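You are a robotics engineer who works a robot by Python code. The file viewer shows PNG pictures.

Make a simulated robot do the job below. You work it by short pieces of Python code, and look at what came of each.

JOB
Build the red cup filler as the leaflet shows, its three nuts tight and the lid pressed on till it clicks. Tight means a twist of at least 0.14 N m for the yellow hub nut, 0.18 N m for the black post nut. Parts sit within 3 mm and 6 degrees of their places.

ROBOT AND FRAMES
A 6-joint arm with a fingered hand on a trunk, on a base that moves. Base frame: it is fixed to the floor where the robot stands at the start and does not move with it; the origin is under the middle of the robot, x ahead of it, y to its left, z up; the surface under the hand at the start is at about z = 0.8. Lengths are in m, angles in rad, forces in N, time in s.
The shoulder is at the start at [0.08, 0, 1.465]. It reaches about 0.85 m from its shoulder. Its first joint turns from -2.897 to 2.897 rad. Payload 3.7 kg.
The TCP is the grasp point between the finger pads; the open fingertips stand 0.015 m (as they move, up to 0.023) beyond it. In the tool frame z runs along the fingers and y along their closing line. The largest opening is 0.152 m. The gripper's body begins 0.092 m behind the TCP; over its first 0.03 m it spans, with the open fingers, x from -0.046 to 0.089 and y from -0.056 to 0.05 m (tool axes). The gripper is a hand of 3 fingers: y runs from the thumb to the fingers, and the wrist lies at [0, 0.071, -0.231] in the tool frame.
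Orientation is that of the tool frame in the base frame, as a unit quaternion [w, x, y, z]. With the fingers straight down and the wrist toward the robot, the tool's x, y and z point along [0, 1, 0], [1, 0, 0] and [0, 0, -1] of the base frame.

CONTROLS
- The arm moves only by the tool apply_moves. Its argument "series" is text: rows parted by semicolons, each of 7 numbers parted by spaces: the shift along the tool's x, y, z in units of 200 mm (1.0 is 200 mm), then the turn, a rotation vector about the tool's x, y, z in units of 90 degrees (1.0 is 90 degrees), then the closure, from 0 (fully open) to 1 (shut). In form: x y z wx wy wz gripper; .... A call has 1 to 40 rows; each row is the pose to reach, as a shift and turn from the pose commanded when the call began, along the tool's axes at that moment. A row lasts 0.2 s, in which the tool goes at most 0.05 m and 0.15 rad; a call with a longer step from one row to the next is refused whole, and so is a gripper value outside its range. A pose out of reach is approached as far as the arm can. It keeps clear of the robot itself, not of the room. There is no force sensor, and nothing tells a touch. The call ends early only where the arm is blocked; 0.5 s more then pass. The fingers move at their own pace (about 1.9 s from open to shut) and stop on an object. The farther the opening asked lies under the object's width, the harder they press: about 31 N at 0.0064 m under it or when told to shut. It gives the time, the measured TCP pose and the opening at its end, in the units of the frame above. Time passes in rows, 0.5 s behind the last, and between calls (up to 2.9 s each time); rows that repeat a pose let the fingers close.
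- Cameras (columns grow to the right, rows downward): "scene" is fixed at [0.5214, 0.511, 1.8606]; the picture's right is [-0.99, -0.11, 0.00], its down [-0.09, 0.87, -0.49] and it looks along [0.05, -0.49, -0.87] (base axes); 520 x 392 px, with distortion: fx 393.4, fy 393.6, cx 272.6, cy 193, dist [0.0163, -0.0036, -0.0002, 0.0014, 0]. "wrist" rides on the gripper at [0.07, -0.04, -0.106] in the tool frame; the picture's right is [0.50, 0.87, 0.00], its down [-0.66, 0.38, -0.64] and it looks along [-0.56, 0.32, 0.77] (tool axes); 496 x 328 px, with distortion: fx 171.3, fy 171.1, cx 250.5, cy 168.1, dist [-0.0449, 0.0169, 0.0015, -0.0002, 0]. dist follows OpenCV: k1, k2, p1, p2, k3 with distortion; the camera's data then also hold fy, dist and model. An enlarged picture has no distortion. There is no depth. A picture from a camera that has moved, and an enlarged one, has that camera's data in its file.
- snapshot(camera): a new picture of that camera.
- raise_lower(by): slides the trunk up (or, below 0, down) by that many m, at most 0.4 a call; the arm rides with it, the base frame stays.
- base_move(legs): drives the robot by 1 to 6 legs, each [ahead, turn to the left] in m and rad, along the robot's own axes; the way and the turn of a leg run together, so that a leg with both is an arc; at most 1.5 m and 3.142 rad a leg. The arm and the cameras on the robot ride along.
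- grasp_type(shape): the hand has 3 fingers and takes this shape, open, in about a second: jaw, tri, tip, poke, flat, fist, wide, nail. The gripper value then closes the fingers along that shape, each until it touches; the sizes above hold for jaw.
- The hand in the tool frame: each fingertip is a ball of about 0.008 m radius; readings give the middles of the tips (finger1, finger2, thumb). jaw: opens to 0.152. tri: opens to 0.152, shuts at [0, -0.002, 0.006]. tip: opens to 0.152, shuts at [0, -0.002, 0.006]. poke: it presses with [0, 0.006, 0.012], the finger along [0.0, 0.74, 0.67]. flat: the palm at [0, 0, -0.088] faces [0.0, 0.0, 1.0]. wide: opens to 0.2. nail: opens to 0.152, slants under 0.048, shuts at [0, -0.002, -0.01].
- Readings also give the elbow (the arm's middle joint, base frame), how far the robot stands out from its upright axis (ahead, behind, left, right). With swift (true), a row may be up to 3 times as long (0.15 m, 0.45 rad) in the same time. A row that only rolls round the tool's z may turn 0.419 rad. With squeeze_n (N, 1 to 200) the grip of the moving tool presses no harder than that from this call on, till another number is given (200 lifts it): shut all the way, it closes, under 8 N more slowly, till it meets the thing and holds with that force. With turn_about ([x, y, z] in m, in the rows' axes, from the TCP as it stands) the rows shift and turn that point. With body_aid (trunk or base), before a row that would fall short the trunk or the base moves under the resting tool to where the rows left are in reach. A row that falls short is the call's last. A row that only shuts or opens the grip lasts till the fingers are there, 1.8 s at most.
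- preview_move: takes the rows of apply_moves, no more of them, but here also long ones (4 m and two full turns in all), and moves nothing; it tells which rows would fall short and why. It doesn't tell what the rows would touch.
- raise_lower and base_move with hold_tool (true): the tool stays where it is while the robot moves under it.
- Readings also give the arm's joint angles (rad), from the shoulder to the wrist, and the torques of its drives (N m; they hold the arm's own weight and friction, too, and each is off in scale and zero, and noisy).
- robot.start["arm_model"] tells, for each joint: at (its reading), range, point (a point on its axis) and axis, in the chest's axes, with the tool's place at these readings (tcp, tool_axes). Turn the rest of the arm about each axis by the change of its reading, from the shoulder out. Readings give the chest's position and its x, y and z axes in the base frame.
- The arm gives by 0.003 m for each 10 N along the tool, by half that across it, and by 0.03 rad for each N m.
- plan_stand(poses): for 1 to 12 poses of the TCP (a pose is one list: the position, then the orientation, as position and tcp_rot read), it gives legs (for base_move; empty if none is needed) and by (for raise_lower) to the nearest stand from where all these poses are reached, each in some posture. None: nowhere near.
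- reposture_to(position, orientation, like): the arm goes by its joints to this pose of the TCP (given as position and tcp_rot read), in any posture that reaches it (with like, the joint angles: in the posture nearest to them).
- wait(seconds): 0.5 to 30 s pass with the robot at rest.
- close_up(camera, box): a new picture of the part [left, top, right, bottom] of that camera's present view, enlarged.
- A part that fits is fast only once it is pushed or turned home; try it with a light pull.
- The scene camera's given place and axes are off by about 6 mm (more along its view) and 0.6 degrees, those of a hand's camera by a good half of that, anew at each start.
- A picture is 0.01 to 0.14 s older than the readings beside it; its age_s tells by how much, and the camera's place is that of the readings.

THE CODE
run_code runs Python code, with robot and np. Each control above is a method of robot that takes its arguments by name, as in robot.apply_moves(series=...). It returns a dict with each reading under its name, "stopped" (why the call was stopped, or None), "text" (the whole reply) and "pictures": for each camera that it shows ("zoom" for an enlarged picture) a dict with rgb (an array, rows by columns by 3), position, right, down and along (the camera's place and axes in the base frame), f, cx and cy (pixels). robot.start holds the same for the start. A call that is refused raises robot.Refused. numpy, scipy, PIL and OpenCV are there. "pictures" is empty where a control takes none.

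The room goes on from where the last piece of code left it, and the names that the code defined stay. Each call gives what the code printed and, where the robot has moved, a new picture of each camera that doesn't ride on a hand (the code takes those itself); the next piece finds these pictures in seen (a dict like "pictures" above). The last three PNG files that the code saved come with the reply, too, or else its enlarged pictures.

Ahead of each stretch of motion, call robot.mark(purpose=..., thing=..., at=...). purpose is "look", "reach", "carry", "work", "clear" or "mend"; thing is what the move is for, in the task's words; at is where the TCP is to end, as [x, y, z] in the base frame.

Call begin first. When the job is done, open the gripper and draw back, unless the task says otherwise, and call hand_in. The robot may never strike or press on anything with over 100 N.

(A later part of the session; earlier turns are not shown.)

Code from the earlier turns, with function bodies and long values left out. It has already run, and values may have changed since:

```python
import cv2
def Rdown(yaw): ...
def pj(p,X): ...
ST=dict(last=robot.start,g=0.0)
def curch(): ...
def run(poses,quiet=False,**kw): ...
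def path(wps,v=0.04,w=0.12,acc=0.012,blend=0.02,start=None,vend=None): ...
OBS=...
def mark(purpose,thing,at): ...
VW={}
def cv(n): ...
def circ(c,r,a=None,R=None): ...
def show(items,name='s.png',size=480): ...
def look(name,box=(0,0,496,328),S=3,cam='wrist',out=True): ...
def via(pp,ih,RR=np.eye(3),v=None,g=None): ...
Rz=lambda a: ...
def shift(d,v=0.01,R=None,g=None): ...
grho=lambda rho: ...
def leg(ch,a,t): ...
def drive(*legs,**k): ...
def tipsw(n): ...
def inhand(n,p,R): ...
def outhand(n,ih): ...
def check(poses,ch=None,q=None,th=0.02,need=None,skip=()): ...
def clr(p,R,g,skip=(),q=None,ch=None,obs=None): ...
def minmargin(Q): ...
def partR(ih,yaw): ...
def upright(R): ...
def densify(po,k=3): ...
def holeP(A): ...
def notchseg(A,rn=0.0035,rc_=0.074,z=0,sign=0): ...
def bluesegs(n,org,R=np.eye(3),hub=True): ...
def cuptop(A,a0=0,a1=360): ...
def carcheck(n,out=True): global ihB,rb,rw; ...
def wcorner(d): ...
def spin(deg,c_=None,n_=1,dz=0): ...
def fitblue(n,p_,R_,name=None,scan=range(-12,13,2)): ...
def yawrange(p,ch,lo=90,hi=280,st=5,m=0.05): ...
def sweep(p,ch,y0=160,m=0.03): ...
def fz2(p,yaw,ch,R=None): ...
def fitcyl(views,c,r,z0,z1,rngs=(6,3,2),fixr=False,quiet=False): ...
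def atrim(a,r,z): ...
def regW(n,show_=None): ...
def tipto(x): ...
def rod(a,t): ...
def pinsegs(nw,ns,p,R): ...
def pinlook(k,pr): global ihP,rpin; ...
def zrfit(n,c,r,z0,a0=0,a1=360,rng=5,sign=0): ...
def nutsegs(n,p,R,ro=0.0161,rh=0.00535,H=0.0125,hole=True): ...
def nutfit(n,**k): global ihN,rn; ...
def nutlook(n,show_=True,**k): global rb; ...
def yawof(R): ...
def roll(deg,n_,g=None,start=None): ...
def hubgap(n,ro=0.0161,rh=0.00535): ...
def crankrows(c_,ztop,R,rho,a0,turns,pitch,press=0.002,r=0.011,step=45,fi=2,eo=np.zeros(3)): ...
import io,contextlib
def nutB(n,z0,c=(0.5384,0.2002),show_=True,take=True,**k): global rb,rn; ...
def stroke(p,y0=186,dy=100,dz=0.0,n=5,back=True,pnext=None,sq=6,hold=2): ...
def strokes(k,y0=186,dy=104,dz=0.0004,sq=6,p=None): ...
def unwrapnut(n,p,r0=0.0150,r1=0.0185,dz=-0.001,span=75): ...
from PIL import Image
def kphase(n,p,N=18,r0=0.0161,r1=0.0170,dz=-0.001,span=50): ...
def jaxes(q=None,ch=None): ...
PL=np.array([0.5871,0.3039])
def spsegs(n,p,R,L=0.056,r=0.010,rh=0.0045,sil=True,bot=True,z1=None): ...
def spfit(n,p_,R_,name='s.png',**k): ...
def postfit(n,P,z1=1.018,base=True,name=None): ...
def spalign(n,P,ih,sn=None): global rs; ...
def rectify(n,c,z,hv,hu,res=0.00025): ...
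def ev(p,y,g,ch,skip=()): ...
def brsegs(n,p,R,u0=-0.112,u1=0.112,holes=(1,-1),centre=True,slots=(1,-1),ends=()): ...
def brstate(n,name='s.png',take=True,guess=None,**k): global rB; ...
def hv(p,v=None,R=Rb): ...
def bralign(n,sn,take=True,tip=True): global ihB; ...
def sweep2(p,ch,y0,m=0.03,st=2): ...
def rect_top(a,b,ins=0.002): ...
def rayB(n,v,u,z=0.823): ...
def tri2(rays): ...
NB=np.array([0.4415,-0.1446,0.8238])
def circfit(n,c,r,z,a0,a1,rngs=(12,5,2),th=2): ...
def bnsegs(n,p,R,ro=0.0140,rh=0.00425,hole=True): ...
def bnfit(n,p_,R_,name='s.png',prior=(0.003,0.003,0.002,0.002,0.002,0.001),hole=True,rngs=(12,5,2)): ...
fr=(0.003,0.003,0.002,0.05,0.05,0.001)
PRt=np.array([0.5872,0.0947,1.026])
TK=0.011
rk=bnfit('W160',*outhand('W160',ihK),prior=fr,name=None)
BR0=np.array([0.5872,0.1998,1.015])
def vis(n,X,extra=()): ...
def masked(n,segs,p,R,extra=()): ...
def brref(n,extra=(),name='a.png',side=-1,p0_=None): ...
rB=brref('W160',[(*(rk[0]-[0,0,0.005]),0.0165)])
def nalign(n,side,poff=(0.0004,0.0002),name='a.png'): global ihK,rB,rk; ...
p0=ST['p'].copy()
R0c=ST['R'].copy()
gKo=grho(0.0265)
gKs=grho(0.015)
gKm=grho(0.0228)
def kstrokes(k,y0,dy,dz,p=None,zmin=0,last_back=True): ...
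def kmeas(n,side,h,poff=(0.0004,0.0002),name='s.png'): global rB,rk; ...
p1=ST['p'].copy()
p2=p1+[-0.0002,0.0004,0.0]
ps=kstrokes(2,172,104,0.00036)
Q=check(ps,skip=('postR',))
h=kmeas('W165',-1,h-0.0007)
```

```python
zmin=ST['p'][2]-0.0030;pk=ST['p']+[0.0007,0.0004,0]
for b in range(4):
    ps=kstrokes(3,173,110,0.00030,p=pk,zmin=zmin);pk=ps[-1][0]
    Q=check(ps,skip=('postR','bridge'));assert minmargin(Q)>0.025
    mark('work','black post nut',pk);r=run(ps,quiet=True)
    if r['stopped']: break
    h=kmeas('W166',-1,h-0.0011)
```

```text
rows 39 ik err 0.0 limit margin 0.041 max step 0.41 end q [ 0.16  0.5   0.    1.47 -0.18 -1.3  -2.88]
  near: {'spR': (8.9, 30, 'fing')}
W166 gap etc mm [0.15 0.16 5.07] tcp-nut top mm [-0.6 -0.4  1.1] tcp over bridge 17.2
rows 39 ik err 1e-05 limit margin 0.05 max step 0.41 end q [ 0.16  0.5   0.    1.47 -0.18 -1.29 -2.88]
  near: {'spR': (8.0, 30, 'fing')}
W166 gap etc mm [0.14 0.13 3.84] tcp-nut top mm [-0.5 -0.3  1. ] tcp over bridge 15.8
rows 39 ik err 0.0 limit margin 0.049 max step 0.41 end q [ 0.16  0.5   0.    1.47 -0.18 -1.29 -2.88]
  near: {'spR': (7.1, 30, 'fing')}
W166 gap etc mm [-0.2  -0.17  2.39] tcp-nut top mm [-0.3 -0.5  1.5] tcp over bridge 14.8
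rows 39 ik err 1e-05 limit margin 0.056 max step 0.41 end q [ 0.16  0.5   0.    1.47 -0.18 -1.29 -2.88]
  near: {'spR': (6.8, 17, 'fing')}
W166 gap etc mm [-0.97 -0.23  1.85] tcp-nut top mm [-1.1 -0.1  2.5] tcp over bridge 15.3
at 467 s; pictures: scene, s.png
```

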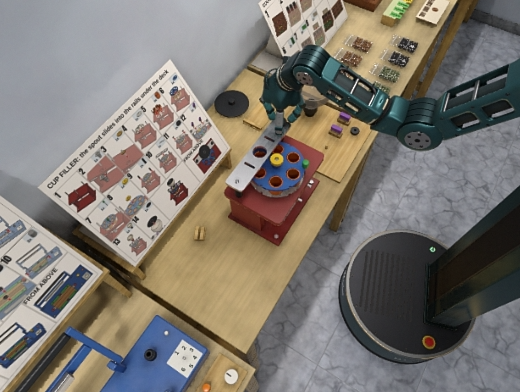

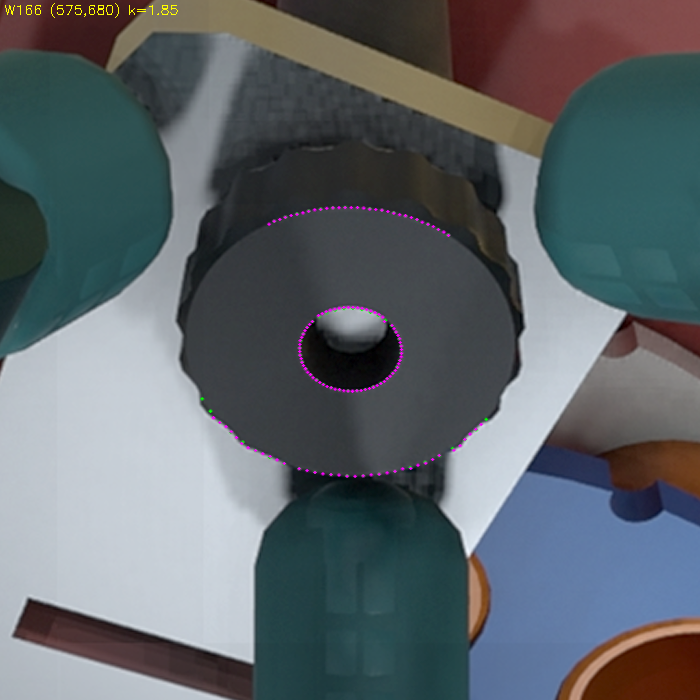

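```python
def kph(n,p,N=None,out=False):
    A,rr,I=unwrapnut(n,p,0.0142,0.0149,-0.0008,55);s=I.sum(2).mean(0);s=(s-np.polyval(np.polyfit(A-A.mean(),s,2),A-A.mean()))*np.hanning(len(s))
    if N is None: print([(N_,round(abs((s*np.exp(-1j*N_*np.radians(A))).mean()),2)) for N_ in range(12,24)]);return
    c=(s*np.exp(-1j*N*np.radians(A))).mean();return round(float((-np.degrees(np.angle(c))/N)%(360/N)),1),round(float(abs(c)),1)
kph('W166',rk[0]);print(kph('W166',rk[0],18))
pk=ST['p']+[0.0005,0,0.0003]
ps=kstrokes(3,173,110,0,p=pk);r=run(ps)
h=kmeas('W167',-1,h-0.0012);print(kph('W167',rk[0],18))
```

```text
[(12, np.float64(0.24)), (13, np.float64(0.22)), (14, np.float64(0.33)), (15, np.float64(0.49)), (16, np.float64(0.61)), (17, np.float64(0.66)), (18, np.float64(0.68)), (19, np.float64(0.7)), (20, np.float64(0.75)), (21, np.float64(0.82)), (22, np.float64(0.86)), (23, np.float64(0.85))]
(11.4, 0.7)
t 478.6 tcp [0.5875 0.0952 1.0305] err mm [ 0.5125 -2.1244  0.0682] rot err deg [ 0.09 -0.07  0.25] w 0.0358 stop None
  q [0.162, 0.497, 0.0, 1.471, -0.178, -1.292, -2.883] tau [-0.79, 10.64, 0.02, 2.74, -0.22, 0.66, -0.13] chest [-0.0034  0.0107  1.4747] tips [[0.0232, 0.0135, 0.0059], [-0.0231, 0.0131, 0.0058], [-0.0002, -0.027, 0.0063]]
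W167 gap etc mm [-1.   -0.05  1.84] tcp-nut top mm [-0.3 -0.4  1.9] tcp over bridge 14.7
(11.7, 0.5)
at 479 s; pictures: scene, s.png
```

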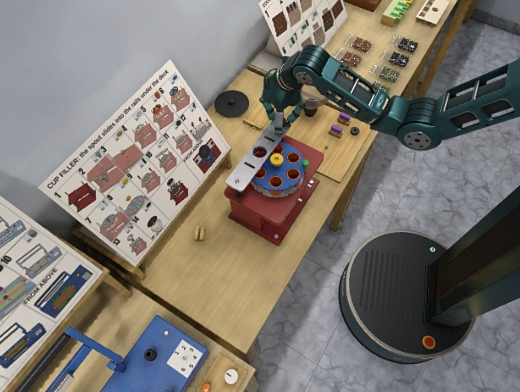

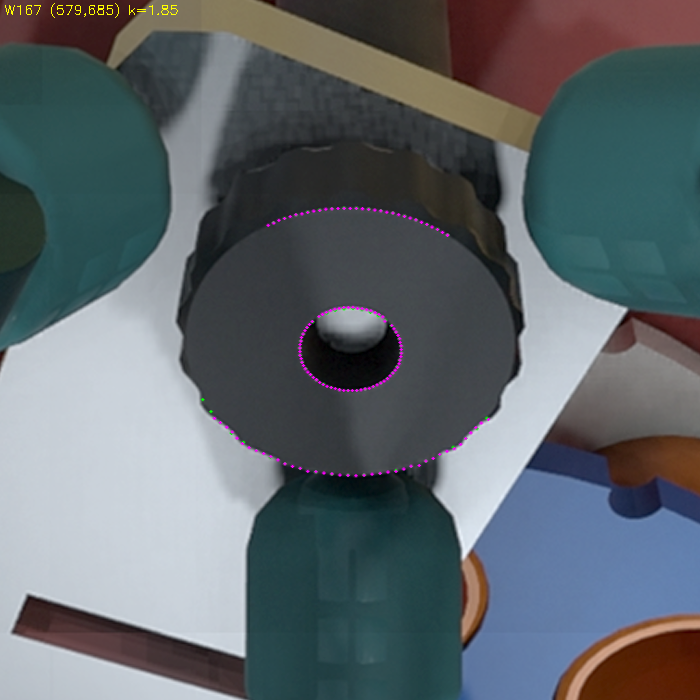

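```python
def kimg(n,p):
    A,rr,I=unwrapnut(n,p,0.0130,0.0215,-0.0008,60);return A,I
p2=ST['p']+[0.0002,0.0002,-0.0002]
run([(p2,Rdown(173),gKm),(p2,Rdown(173),0.95),(p2,Rdown(173),0.95)],squeeze_n=15)
def kz(n):
    global rk
    look(n,(170,80,330,220),S=6,out=False)
    with contextlib.redirect_stdout(io.StringIO()): rk=bnfit(n,*rk,name=None,rngs=(14,6,3,2))
    return rk[0].copy()
KP={}
KP['W168']=kz('W168')
for n,a in (('W169',-16),('W170',-13),('W171',-13)):
    run(roll(a,3));KP[n]=kz(n)
def kstrip(ns,a0,a1,name='u.png'):
    ims=[]
    for n in ns:
        A=np.arange(a0,a1,0.1);zz=np.linspace(0.001,-0.011,100);p=KP[n]
        X=p+np.stack([np.outer(zz*0+0.0145,np.cos(np.radians(A))),np.outer(zz*0+0.0145,np.sin(np.radians(A))),np.outer(zz,A*0+1)],-1)
        U=pj(cv(n),X.reshape(-1,3)).reshape(100,-1,2).astype(np.float32);im=cv2.remap(VW[n]['rgb'],U[...,0],U[...,1],cv2.INTER_CUBIC).astype(float)
        im=np.clip((im-im.min())/(np.percentile(im,90)-im.min()),0,1)*255;im=im.astype(np.uint8).copy()
        for a in range(int(a0),int(a1),10): cv2.line(im,(int((a-a0)*10),0),(int((a-a0)*10),8),(255,0,0),1)
        cv2.putText(im,n,(3,95),0,0.5,(255,255,0),1);ims.append(im)
    Image.fromarray(np.vstack(ims)).save(name)
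kstrip(['W168','W169','W170','W171'],210,330)
```

```text
t 480.0 tcp [0.5872 0.0945 1.03  ] err mm [ 0.0689 -2.9882 -0.2318] rot err deg [-0.07 -0.09 -0.  ] w 0.0313 stop None
  q [0.161, 0.499, 0.0, 1.468, -0.185, -1.292, -2.878] tau [-1.84, 11.53, 0.35, 3.52, 0.26, 1.07, 0.05] chest [-0.0037  0.0101  1.4747] tips [[0.0167, 0.0099, 0.0041], [-0.0172, 0.0102, 0.0044], [-0.0002, -0.0214, 0.0055]]
t 481.0 tcp [0.5856 0.0951 1.0306] err mm [-1.5242 -2.4034  0.3682] rot err deg [0.   0.   0.51] w 0.0313 stop None
  q [0.122, 0.522, 0.0, 1.426, -0.374, -1.353, -2.59] tau [-1.6, 11.56, 0.21, 2.88, 0.06, 0.57, 0.19] chest [-0.0047  0.0103  1.4752] tips [[0.0167, 0.0099, 0.0041], [-0.0172, 0.0102, 0.0044], [-0.0002, -0.0214, 0.0055]]
t 482.1 tcp [0.5859 0.0953 1.0306] err mm [-1.294  -2.1866  0.3682] rot err deg [-0.25 -0.06  0.39] w 0.0315 stop None
  q [0.096, 0.555, 0.0, 1.365, -0.506, -1.428, -2.36] tau [-1.86, 11.7, 0.61, 3.0, 0.12, 0.44, 0.34] chest [-0.0049  0.0108  1.4752] tips [[0.0167, 0.0099, 0.0041], [-0.0172, 0.0102, 0.0044], [-0.0002, -0.0214, 0.0055]]
t 483.2 tcp [0.5861 0.0953 1.0305] err mm [-1.0285 -2.2841  0.2682] rot err deg [-0.1  -0.06  0.39] w 0.0311 stop None
  q [0.077, 0.597, 0.0, 1.29, -0.607, -1.522, -2.142] tau [-1.63, 12.13, 0.48, 2.57, -0.05, 0.09, 0.17] chest [-0.0043  0.0105  1.4752] tips [[0.0167, 0.0099, 0.0041], [-0.0172, 0.0102, 0.0044], [0.0008, -0.0197, 0.0047]]
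at 483 s; pictures: scene, u.png
```

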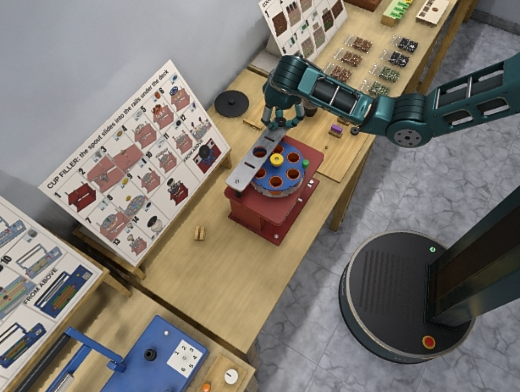

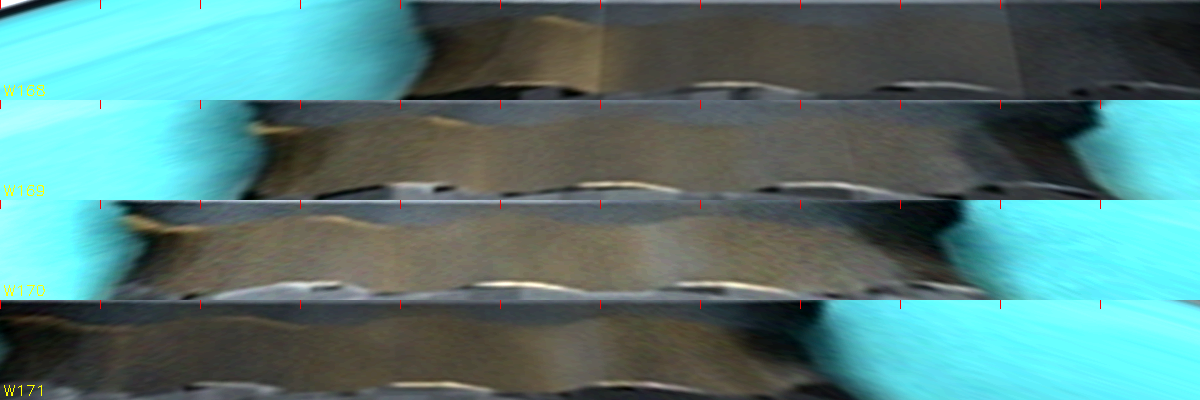

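```python
for n,a in (('W172',-13),('W173',-13)):
    run(roll(a,3));KP[n]=kz(n)
kstrip(['W171','W172','W173'],185,305)
look('S173',(255,100,305,150),S=6,cam='scene',out=False);show([('S173',PRt,0.045)],'s.png',size=600)
```

```text
t 484.5 tcp [0.5869 0.0964 1.0299] err mm [-0.2336 -1.1447 -0.3318] rot err deg [-0.05 -0.15  0.63] w 0.0308 stop None
  q [0.065, 0.648, 0.0, 1.194, -0.675, -1.621, -1.932] tau [-1.05, 11.22, 0.36, 3.36, -0.34, -0.07, 0.02] chest [-0.0044  0.0106  1.4751] tips [[0.0178, 0.0098, 0.0054], [-0.0172, 0.0102, 0.0044], [0.0008, -0.0197, 0.0047]]
t 485.7 tcp [0.5872 0.0965 1.0309] err mm [ 0.0386 -1.0187  0.6682] rot err deg [-0.29  0.14  0.67] w 0.0311 stop None
  q [0.058, 0.712, 0.0, 1.068, -0.714, -1.721, -1.724] tau [-0.43, 10.8, 0.0, 2.62, -0.34, -0.92, -0.06] chest [-0.0023  0.0127  1.4735] tips [[0.0178, 0.0098, 0.0054], [-0.0162, 0.0089, 0.0038], [0.0005, -0.0208, 0.0046]]
at 486 s; pictures: scene, u.png, s.png
```

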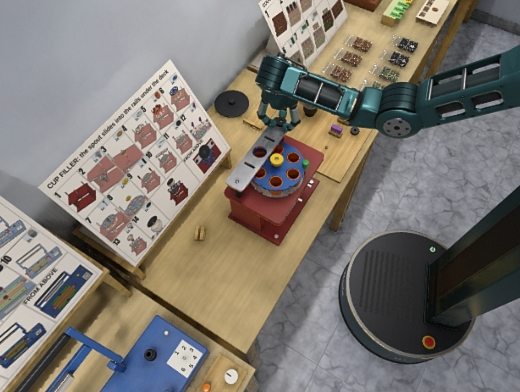

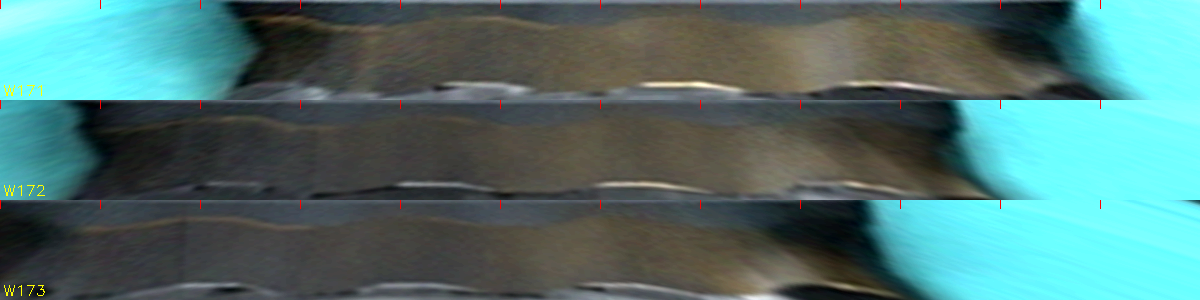

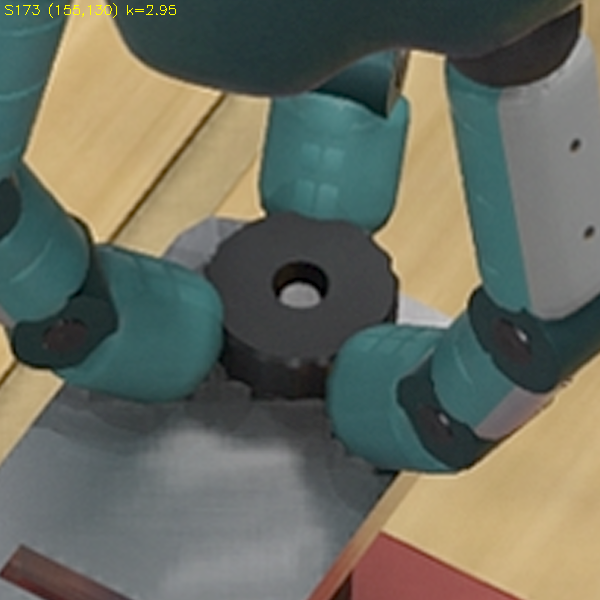

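```python
run([(ST['p'],ST['R'],1.0)]+roll(-16,4,g=1.0),squeeze_n=20);KP['W174']=kz('W174')
kstrip(['W172','W173','W174'],165,285)
```

```text
t 487.2 tcp [0.5864 0.0964 1.0303] err mm [-0.7714 -1.1733  0.0682] rot err deg [-0.21  0.42  0.77] w 0.0307 stop None
  q [0.063, 0.792, 0.0, 0.911, -0.703, -1.84, -1.464] tau [1.48, 14.49, 0.34, 2.7, -0.8, 0.24, 0.3] chest [-0.0037  0.0122  1.4749] tips [[0.0153, 0.0085, 0.0042], [-0.0179, 0.011, 0.0039], [0.0005, -0.0208, 0.0046]]
at 487 s; pictures: scene, u.png
```

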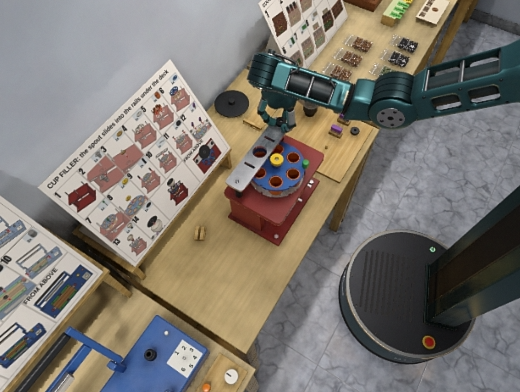

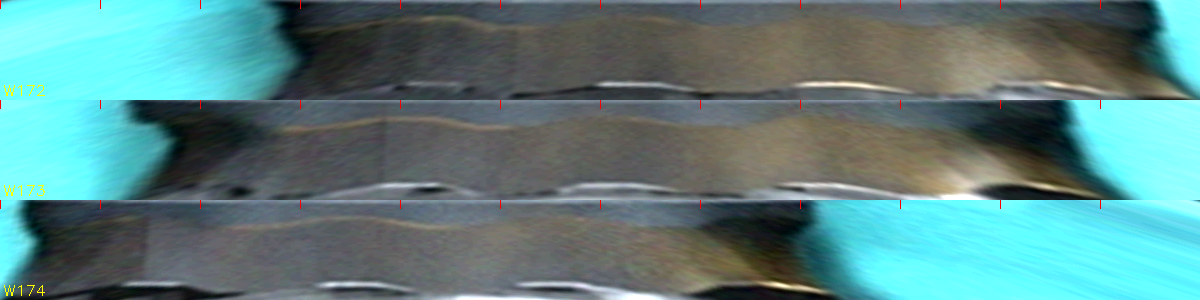

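```python
del OBS['nA'];OBS['nR']=('c',PRt[:2].copy(),0.015,1.015,1.028)
for y in (66,70,74,78): print(y,ev(NB+[0,0,0.0025],y,gKo,curch(),skip=('nB','tray','table')))
p0=ST['p'].copy();ps0=[(p0,ST['R'],gKo)]
ps=path([(p0+[0,0,0.025],Rdown(89),gKo,0.02),(np.array([0.53,0.01,1.045]),Rdown(92),gKo),(NB+[0,0.01,0.13],Rdown(76),gKo),(NB+[0.0,0.0012,0.034],Rdown(73),gKo,0.025)],v=0.045,blend=0.02,start=ps0[-1])
Q=check(ps,need=0.001);print(minmargin(Q),len(ps));assert minmargin(Q)>0.03
mark('clear','black post nut',p0+[0,0,0.025]);run(ps0,quiet=True,squeeze_n=8)
mark('reach','second black post nut',NB);run(ps)
look('W175',(170,60,330,200),S=6,out=False);rk=bnfit('W175',NB,np.eye(3));print(tipsw('W175')[0],inhand('W175',*rk)[0])
look('W175f',S=3)
```

```text
66 (np.float64(0.64), np.float64(0.73), 4, 'hold2', 'fing')
70 (np.float64(0.67), np.float64(0.78), 6, 'hold2', 'fing')
74 (np.float64(0.7), np.float64(0.82), 8, 'hold2', 'fing')
78 (np.float64(0.73), np.float64(0.86), 6, 'br1', 'fing')
rows 14 ik err 2e-05 limit margin 0.067 max step 0.17 end q [ 0.59  0.36  0.    1.03 -0.7  -1.45 -1.45]
  near: {'postR': (12.0, 2, 'fing'), 'bridge': (9.5, 0, 'fing'), 'br1': (15.5, 13, 'fing'), 'br2': (12.7, 13, 'fing'), 'nR': (2.4, 0, 'fing')}
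0.06682405155037907 14
t 492.3 tcp [ 0.4421 -0.1452  0.858 ] err mm [ 0.6082 -1.7986  0.2   ] rot err deg [-0.02  0.23 -0.1 ] w 0.0365 stop None
  q [0.593, 0.368, 0.0, 1.023, -0.705, -1.447, -1.445] tau [-0.34, 7.56, 0.31, 2.91, -0.6, -0.15, -0.15] chest [-0.0032  0.0113  1.4753] tips [[0.0224, 0.014, 0.0058], [-0.0221, 0.0137, 0.0064], [-0.0002, -0.0272, 0.0065]]
fit [ 0.443  -0.1449  0.8232] rot deg [ 0.    0.03 -0.  ] med res 0.22 n 137
[ 0.4422 -0.1447  0.8575] [-0.0009 -0.      0.0343]
at 492 s; pictures: scene, s.png, W175f.png
```

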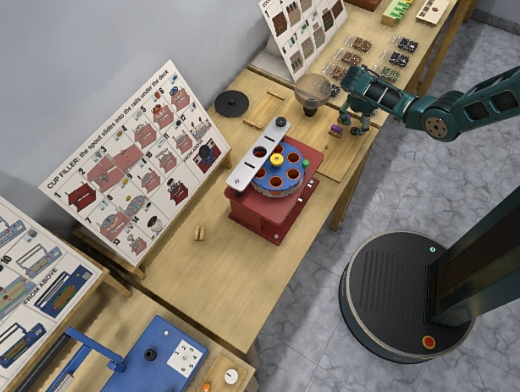

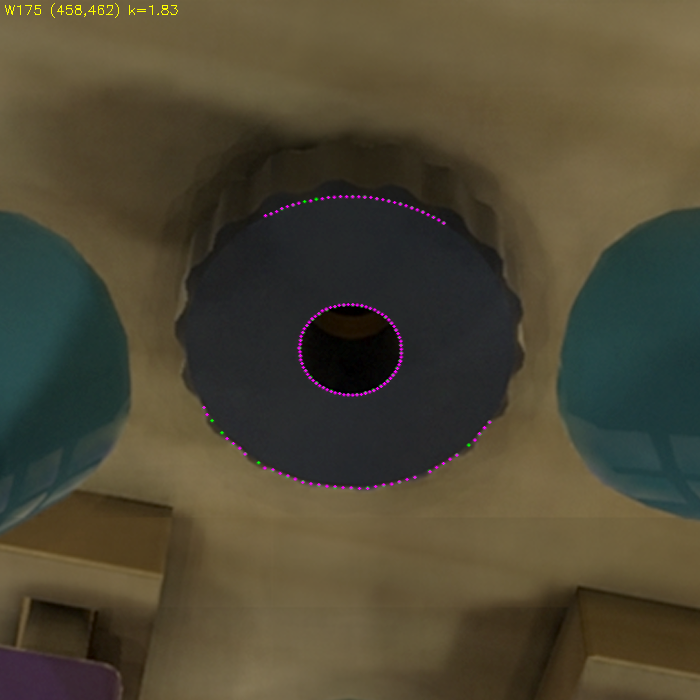

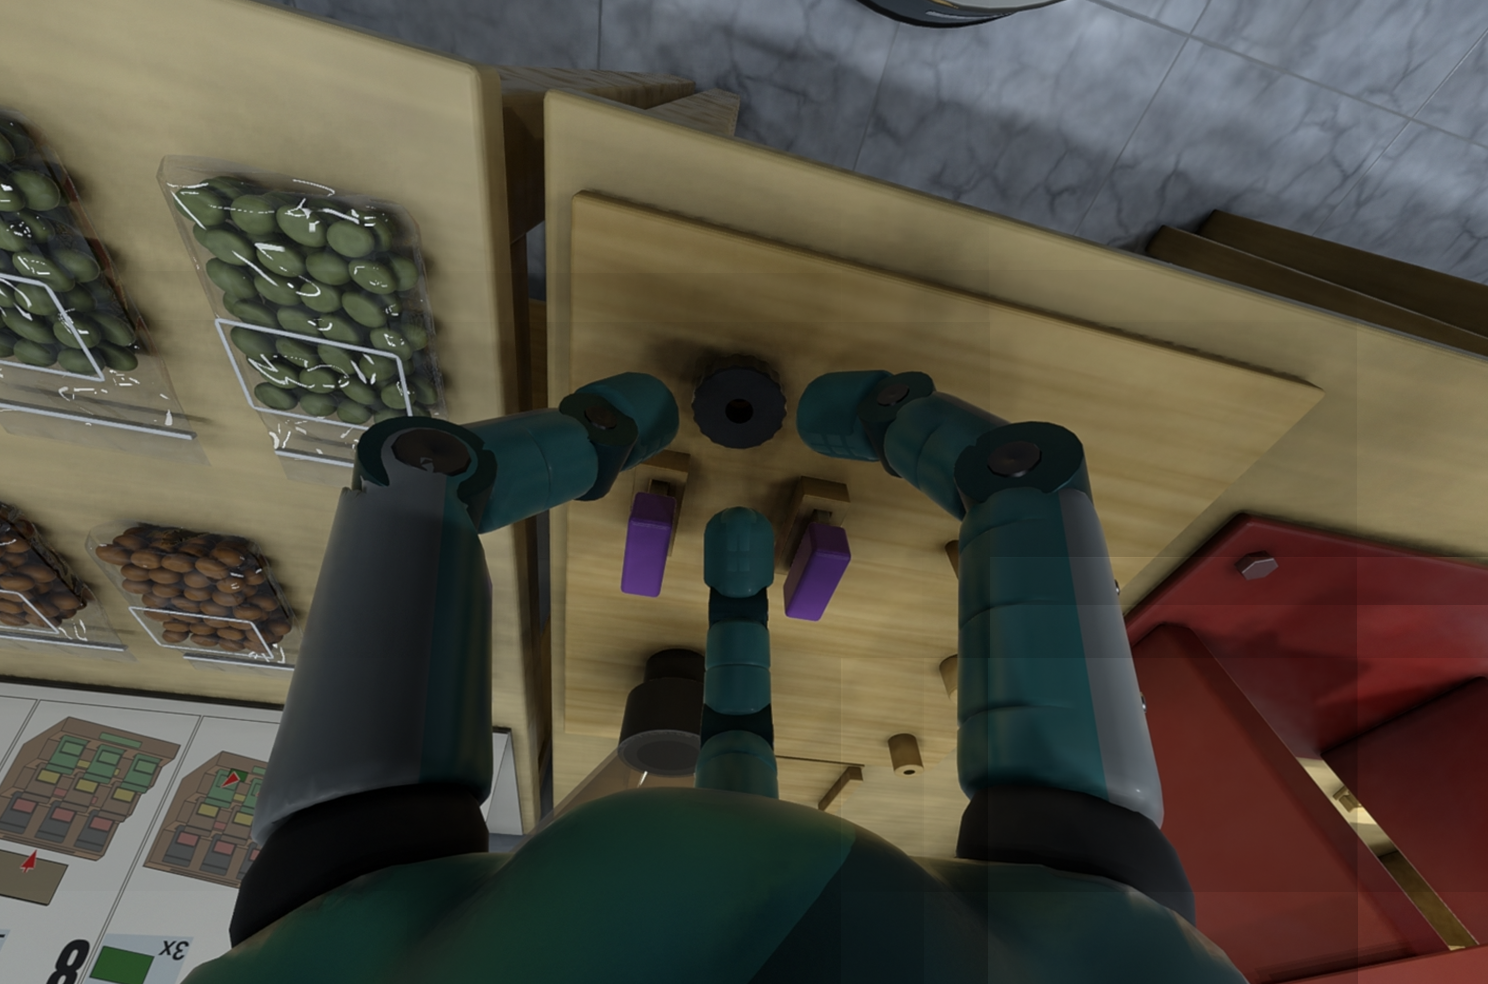

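```python
look('W175b',(190,140,300,215),S=6,out=False)
tp,tR=tipsw('W175');goal=rk[0]+[0,0,0.003]-tR@np.array([-0.0005,0.0,0]);d=goal-tp;print(d)
ps=path([shift([d[0],d[1],-0.012],0.012),shift(d,0.008)],blend=0.004);pg=ps[-1][0]
run(ps+[(pg,ST['R'],gKo),(pg,ST['R'],gKm),(pg,ST['R'],0.95),(pg,ST['R'],0.95),(pg,ST['R'],0.95)],squeeze_n=8)
look('W176',(170,80,330,220),S=6,out=False);rk=bnfit('W176',*rk,prior=fr);ihK=inhand('W176',*rk);print(tipsw('W176')[0],ihK[0])
```

```text
[ 0.0003 -0.0001 -0.0313]
t 494.8 tcp [ 0.4418 -0.1447  0.8271] err mm [-0.0326 -1.2144  0.6366] rot err deg [-0.12  0.11  0.11] w 0.0283 stop None
  q [0.593, 0.421, 0.0, 0.812, -0.726, -1.325, -1.34] tau [0.38, 8.67, -0.24, 2.85, -0.53, -0.16, -0.04] chest [-0.0031  0.0113  1.4753] tips [[0.0179, 0.0109, 0.005], [-0.0169, 0.0101, 0.0047], [0.0, -0.021, 0.0049]]
fit [ 0.443  -0.1454  0.8236] rot deg [ 1.76 -0.55  0.  ] med res 0.26 n 138
[ 0.4425 -0.1447  0.8268] [-0.0007 -0.0005  0.0033]
at 495 s; pictures: scene, s.png
```

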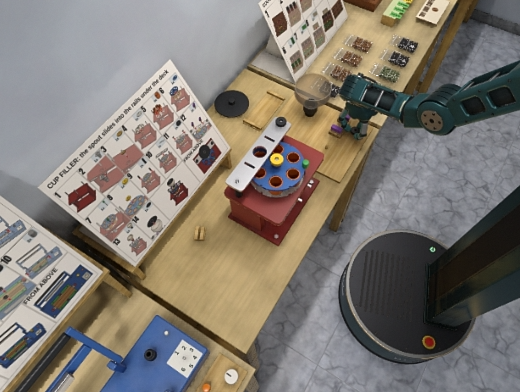

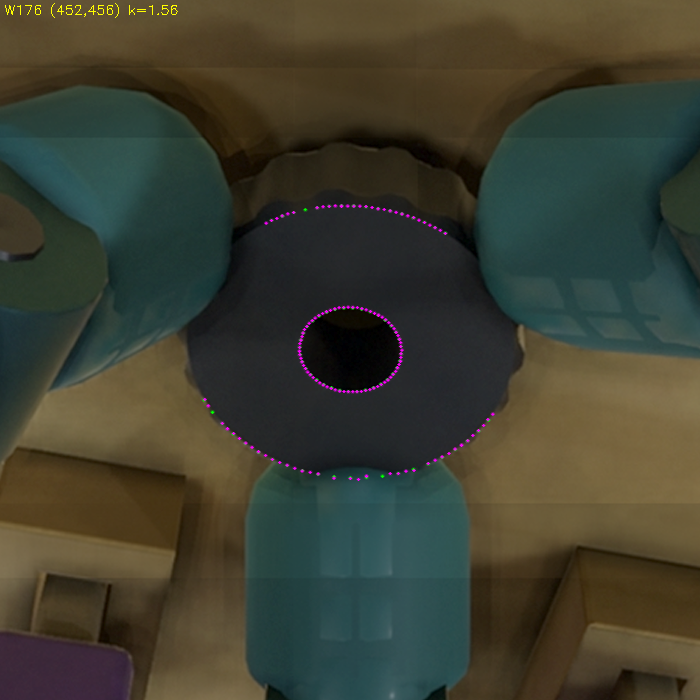

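```python
mark('carry','second black post nut',(0.587,0.305,1.036))
run(path([shift([0,0,0.010])],v=0.005))
look('W177',(170,80,330,220),S=6,out=False);rk=bnfit('W177',*outhand('W177',ihK),prior=fr);ihK=inhand('W177',*rk);print(tipsw('W177')[0],ihK[0])
```

```text
t 495.5 tcp [ 0.4423 -0.1466  0.8361] err mm [ 0.5354 -3.1554 -0.3634] rot err deg [-0.12  0.11  0.11] w 0.0289 stop None
  q [0.595, 0.403, 0.0, 0.88, -0.719, -1.363, -1.374] tau [0.13, 8.56, -0.19, 2.49, -0.5, -0.19, -0.09] chest [-0.0034  0.0113  1.4753] tips [[0.0179, 0.0109, 0.005], [-0.0169, 0.0101, 0.0047], [0.0, -0.021, 0.0049]]
fit [ 0.4433 -0.1463  0.8323] rot deg [ 1.43 -0.83 -0.01] med res 0.29 n 142
[ 0.4424 -0.1458  0.836 ] [-0.001  -0.0002  0.0037]
at 496 s; pictures: scene, s.png
```

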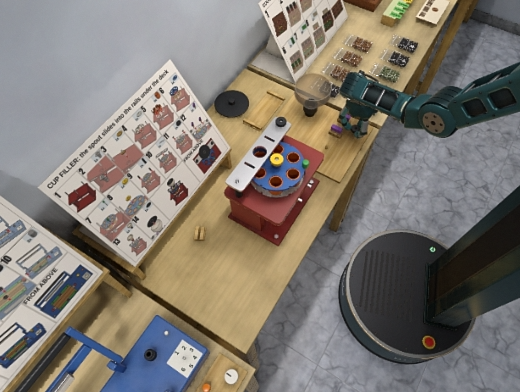

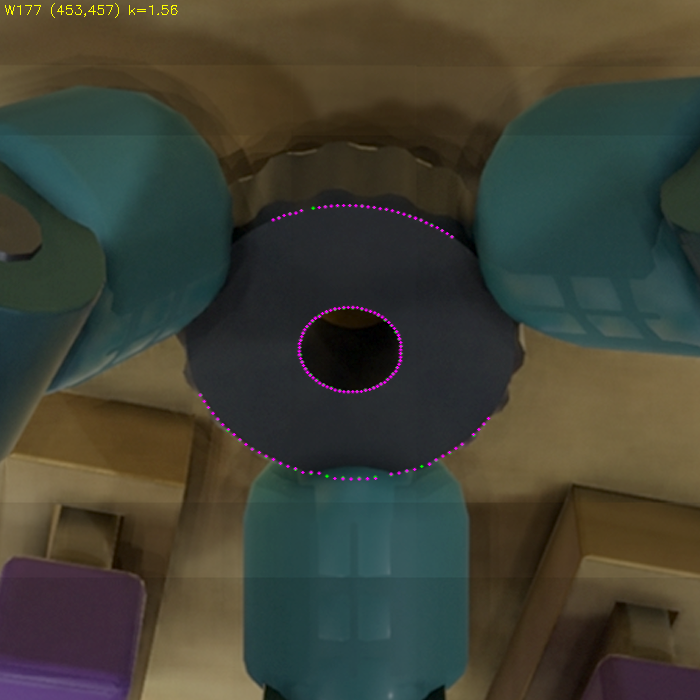

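```python
TK=0.0125;PLt=np.array([0.5875,0.3047,1.026]);p0=ST['p'].copy()
c1=leg(curch(),0.06,0);dB=c1[0]-curch()[0]
Rp=partR(ihK,192);tp,tR,_=via(PLt+[-0.0008,0.001,TK+0.016],ihK,Rp);tp=tp-dB
ps=path([(p0+[0,0.002,0.07],Rdown(78),None,0.03),(np.array([0.455,-0.04,1.02]),Rdown(112),None),(np.array([0.49,0.14,1.068]),Rdown(152),None),(tp,tR,None)],v=0.04,acc=0.009,blend=0.03)
Q=check([(p,R,grho(0.021)) for p,R,g in ps],skip=('nB','tray','table'),need=0.003);print(minmargin(Q),len(ps));assert minmargin(Q)>0.04
run(ps,quiet=True)
print([round(clr(ST['p']+dB*s,ST['R'],grho(0.021))[0]*1000) for s in (0,0.5,1,1.2)])
drive((0.06,0))
d=nalign('W178',1,poff=(0,0));print(sweep2(np.r_[PL,1.037],curch(),165),sweep2(np.r_[PL,1.030],curch(),165))
```

```text
rows 23 ik err 1e-05 limit margin 0.168 max step 0.14 end q [-0.24  0.52  0.    1.53 -0.24 -1.36 -2.83]
  near: {'br1': (11.2, 0, 'fing'), 'br2': (12.1, 0, 'fing'), 'hold1': (17.3, 0, 'fing'), 'hold2': (13.4, 0, 'fing')}
0.16820685451802353 23
[29, 17, 22, 20]
t 502.2 tcp [0.5895 0.3049 1.0576] err mm [ 0.4646 -1.4     0.4171] rot err deg [-0.1   0.24  0.18] w 0.0292 stop None
  q [-0.239, 0.52, 0.0, 1.534, -0.236, -1.368, -2.841] tau [-0.06, 10.74, 0.04, 3.11, -0.24, 0.47, -0.1] chest [0.057  0.0317 1.4754] tips [[0.0179, 0.0109, 0.005], [-0.0169, 0.0101, 0.0047], [0.0, -0.021, 0.0049]]
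[0.0601, 0.0053, -0.115] [0.065, 0.0048, 1.4754] [[0.9927, -0.1208, -0.0019], [0.1208, 0.9927, -0.0001], [0.0019, -0.0002, 1.0]]
W178 nut bottom - post foot mm [ 2.32 -0.98 25.17] tilt [-0.37  0.95] in hand [-0.0006 -0.0005  0.0028] bridge [0.5873 0.2005 1.0169]
(89, 199) (79, 199)
at 502 s; pictures: scene, a.png
```

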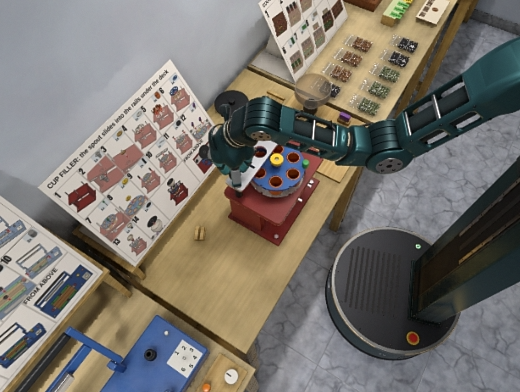

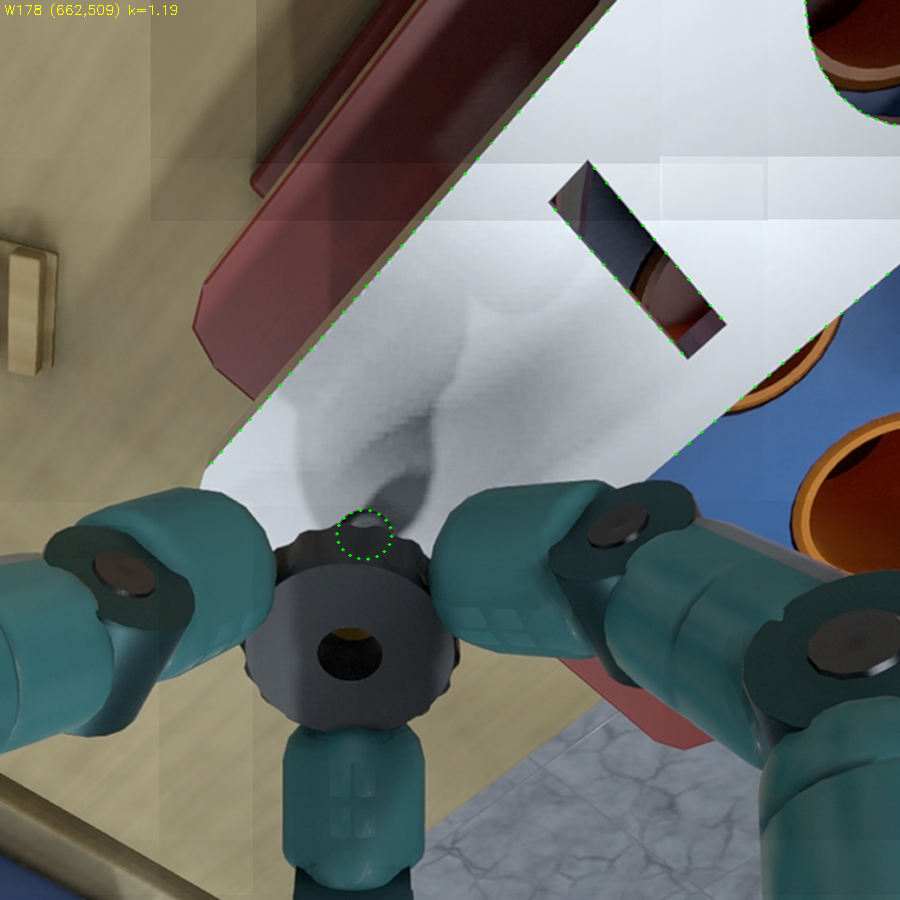

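```python
hole=rB[0]+rB[1]@[0,0.105,0]
show([('W178',hole,0.012,[circ(hole,0.0045,np.radians(np.arange(0,360,20)))])],'b.png',size=500)
R1=upright(rk[1])@rk[1].T@ST['R'];print(np.degrees(R1[:2,2]))
dd=np.array([-0.0026,0.001,0])
run(path([(ST['p']+dd+[0,0,-0.007],R1,None),(ST['p']+dd+[0,0,-0.0122],R1,None,0.004)],v=0.008,blend=0.002))
d=nalign('W179',1,poff=(-0.0003,0))
```

```text
[1.2468 0.6969]
t 503.4 tcp [0.5847 0.3046 1.0469] err mm [-1.6844 -2.6151  1.9171] rot err deg [-0.14  0.07  0.2 ] w 0.0292 stop None
  q [-0.237, 0.503, 0.0, 1.518, -0.222, -1.335, -2.827] tau [-0.09, 10.71, 0.38, 3.54, -0.2, 0.58, -0.16] chest [0.0542 0.0295 1.4755] tips [[0.0179, 0.0109, 0.005], [-0.0169, 0.0101, 0.0047], [0.0, -0.021, 0.0049]]
W179 nut bottom - post foot mm [-2.82  0.23 14.26] tilt [ 0.15 -0.26] in hand [-0.0008 -0.0004  0.0031] bridge [0.5883 0.2004 1.0158]
at 503 s; pictures: scene, b.png, a.png
```

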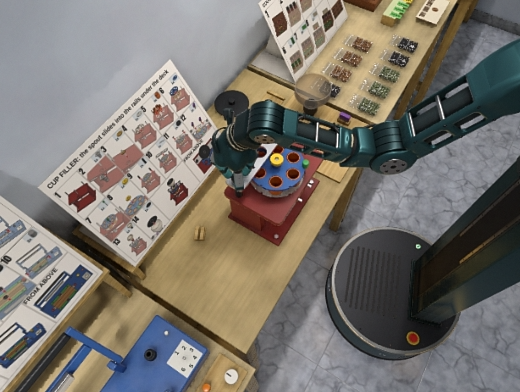

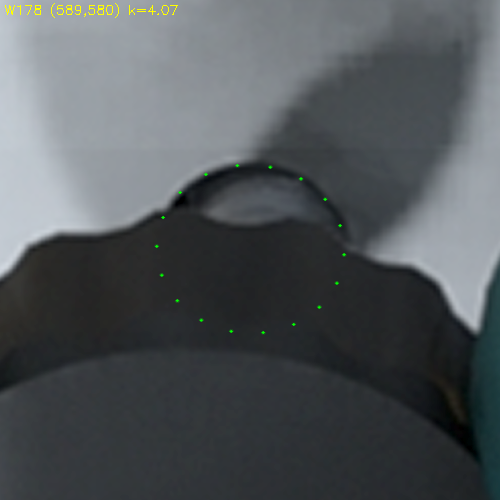

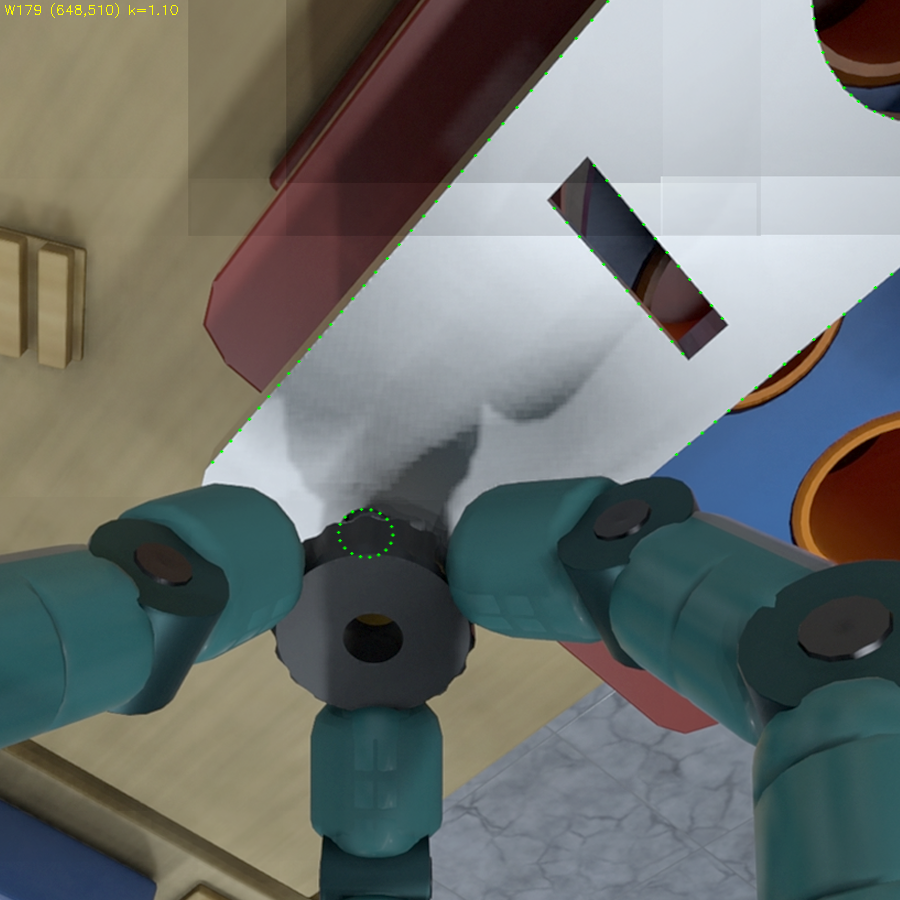

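```python
run(path([shift([0.0027,-0.0002,-0.0015])],v=0.003))
d=nalign('W180',1,poff=(-0.0002,0))
```

```text
t 504.1 tcp [0.5872 0.3037 1.0443] err mm [-1.9528 -3.3831  0.8171] rot err deg [-0.14  0.07  0.2 ] w 0.0292 stop None
  q [-0.232, 0.506, 0.0, 1.504, -0.218, -1.325, -2.829] tau [0.51, 10.33, -0.12, 3.19, -0.3, 0.63, -0.06] chest [0.054  0.0293 1.4755] tips [[0.0179, 0.0109, 0.005], [-0.0169, 0.0101, 0.0047], [0.0, -0.021, 0.0049]]
W180 nut bottom - post foot mm [-0.46 -1.06 12.64] tilt [ 0.12 -0.14] in hand [-0.0008 -0.0004  0.0031] bridge [0.5878 0.2001 1.0159]
at 504 s; pictures: scene, a.png
```

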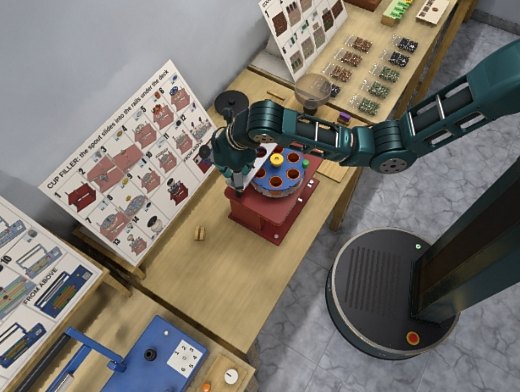

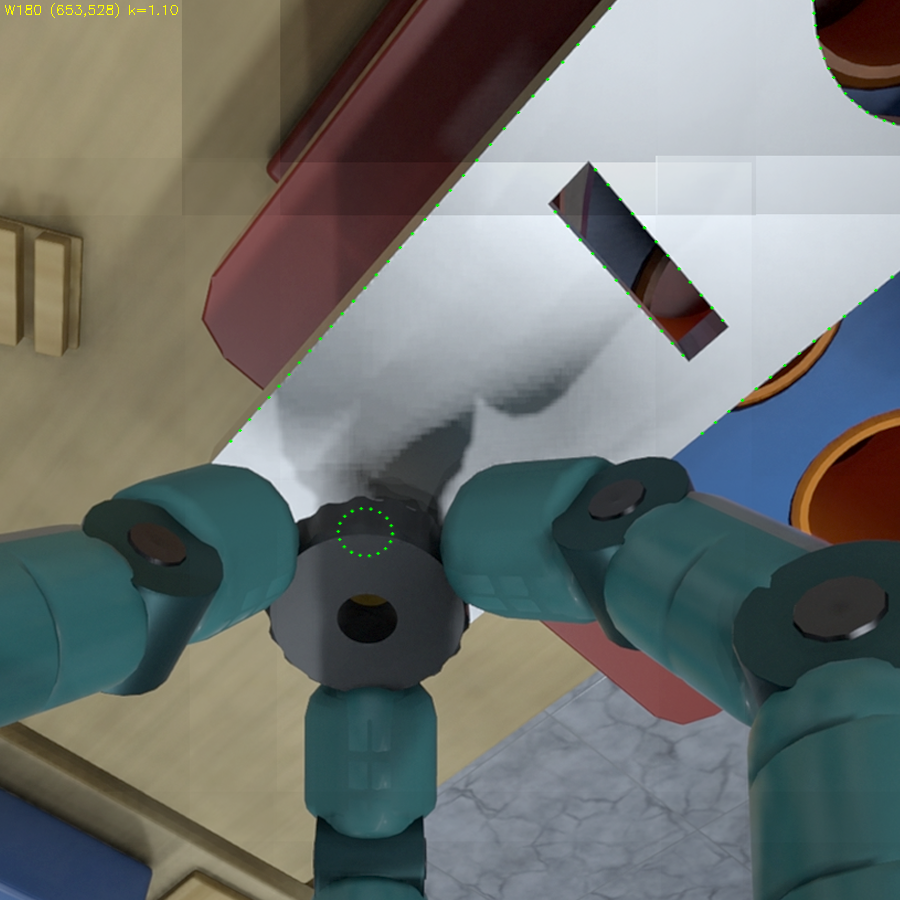

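```python
run(path([shift([0.00045,0.001,-0.0007]),shift([0.00045,0.001,-0.0064])],v=0.002,blend=0))
d=nalign('W181',1,poff=(-0.0002,0))
```

```text
t 505.0 tcp [0.5877 0.3055 1.0379] err mm [-1.8112 -2.5665  0.8171] rot err deg [-0.14  0.07  0.2 ] w 0.0289 stop None
  q [-0.232, 0.503, 0.0, 1.484, -0.222, -1.302, -2.824] tau [0.36, 11.11, -0.16, 3.83, -0.32, 0.88, -0.11] chest [0.054  0.03   1.4755] tips [[0.0179, 0.011, 0.0045], [-0.0184, 0.0101, 0.0056], [-0.0002, -0.0196, 0.0053]]
W181 nut bottom - post foot mm [-0.63 -0.38  5.89] tilt [-0.4   0.09] in hand [-0.0009 -0.      0.0033] bridge [0.5886 0.201  1.0156]
at 505 s; pictures: scene, a.png
```

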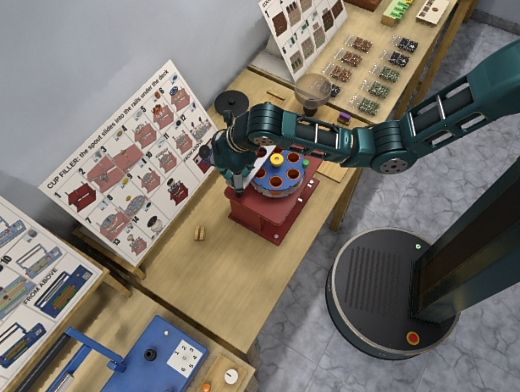

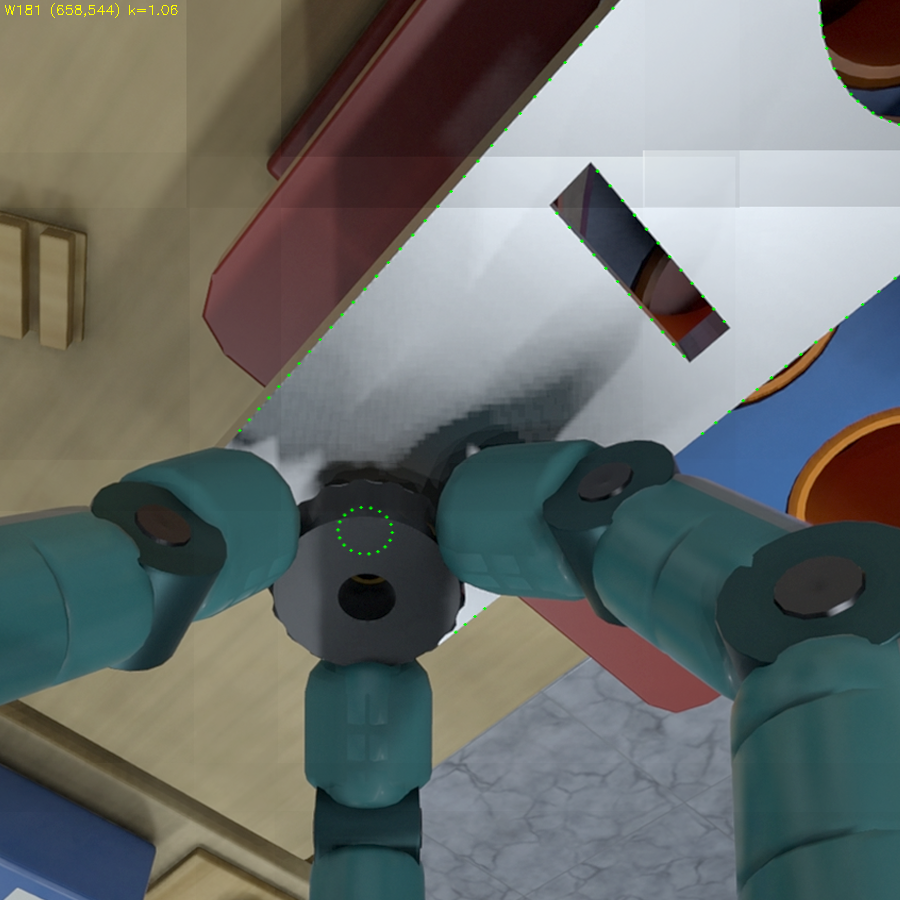

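```python
p0=ST['p'].copy();R0c=ST['R'].copy();print(yawof(R0c),sweep2(p0,curch(),165))
ps=[(p0-[0,0,0.0006],R0c,ST['g'])]+[(p0-[0,0,0.0006+0.001*i/12],Rz(-96*i/12)@R0c,ST['g']) for i in range(1,13)]
p1=ps[-1][0];p2=p1+[0,0,-0.002]
ps2=[(p1,ps[-1][1],gKo),(p2,Rdown(96),gKo)]+[(p2,Rdown(96+20*i),gKo) for i in range(1,6)]
Q=check([(p,R,grho(0.021)) for p,R,g in ps]+ps2,skip=('postL',));print(minmargin(Q),Q[12]);assert minmargin(Q)>0.02
mark('work','second black post nut',ps[-1][0]);run(ps)
d=nalign('W182',1,poff=(-0.0002,0),name=None)
assert abs(d[2]-0.0055)<0.0015
run(ps2,squeeze_n=6);h=kmeas('W183',1,0.0054,poff=(-0.0004,0))
```

```text
191.9759080134553 (85, 199)
rows 20 ik err 1e-05 limit margin 0.111 max step 0.37 end q [-0.23  0.52  0.    1.44 -0.17 -1.28 -2.89]
  near: {'bridge': (2.8, 14, 'fing'), 'spL': (13.6, 4, 'fing')}
0.11054626350523278 [-0.3187  0.9381  0.      0.6225 -0.6506 -1.8966 -1.1485]
t 508.1 tcp [0.5881 0.3055 1.0365] err mm [-1.497  -2.5312  1.0171] rot err deg [-0.17 -0.08  0.22] w 0.0294 stop None
  q [-0.318, 0.911, 0.0, 0.688, -0.663, -1.925, -1.176] tau [0.78, 13.34, 0.16, 2.11, -0.41, -0.05, 0.01] chest [0.0544 0.0301 1.4755] tips [[0.0182, 0.0104, 0.0058], [-0.0169, 0.0099, 0.0054], [0.0004, -0.021, 0.0049]]
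W182 nut bottom - post foot mm [-0.25 -0.44  5.54] tilt [0.54 0.17] in hand [-0.0007 -0.0005  0.0033] bridge [0.5885 0.2    1.0156]
t 510.7 tcp [0.5869 0.3051 1.034 ] err mm [-2.628  -2.9446  0.5171] rot err deg [-0.15 -0.06  0.41] w 0.0384 stop None
  q [-0.223, 0.511, 0.0, 1.461, -0.169, -1.293, -2.902] tau [0.54, 10.73, -0.02, 3.61, -0.15, 0.68, -0.11] chest [0.0544 0.0297 1.4755] tips [[0.0234, 0.0127, 0.0063], [-0.0231, 0.0123, 0.0055], [-0.0002, -0.0252, 0.0056]]
W183 gap etc mm [-0.73 -0.19  5.25] tcp-nut top mm [ 0.9 -1.3  1. ] tcp over bridge 18.7
at 511 s; pictures: scene, s.png
```

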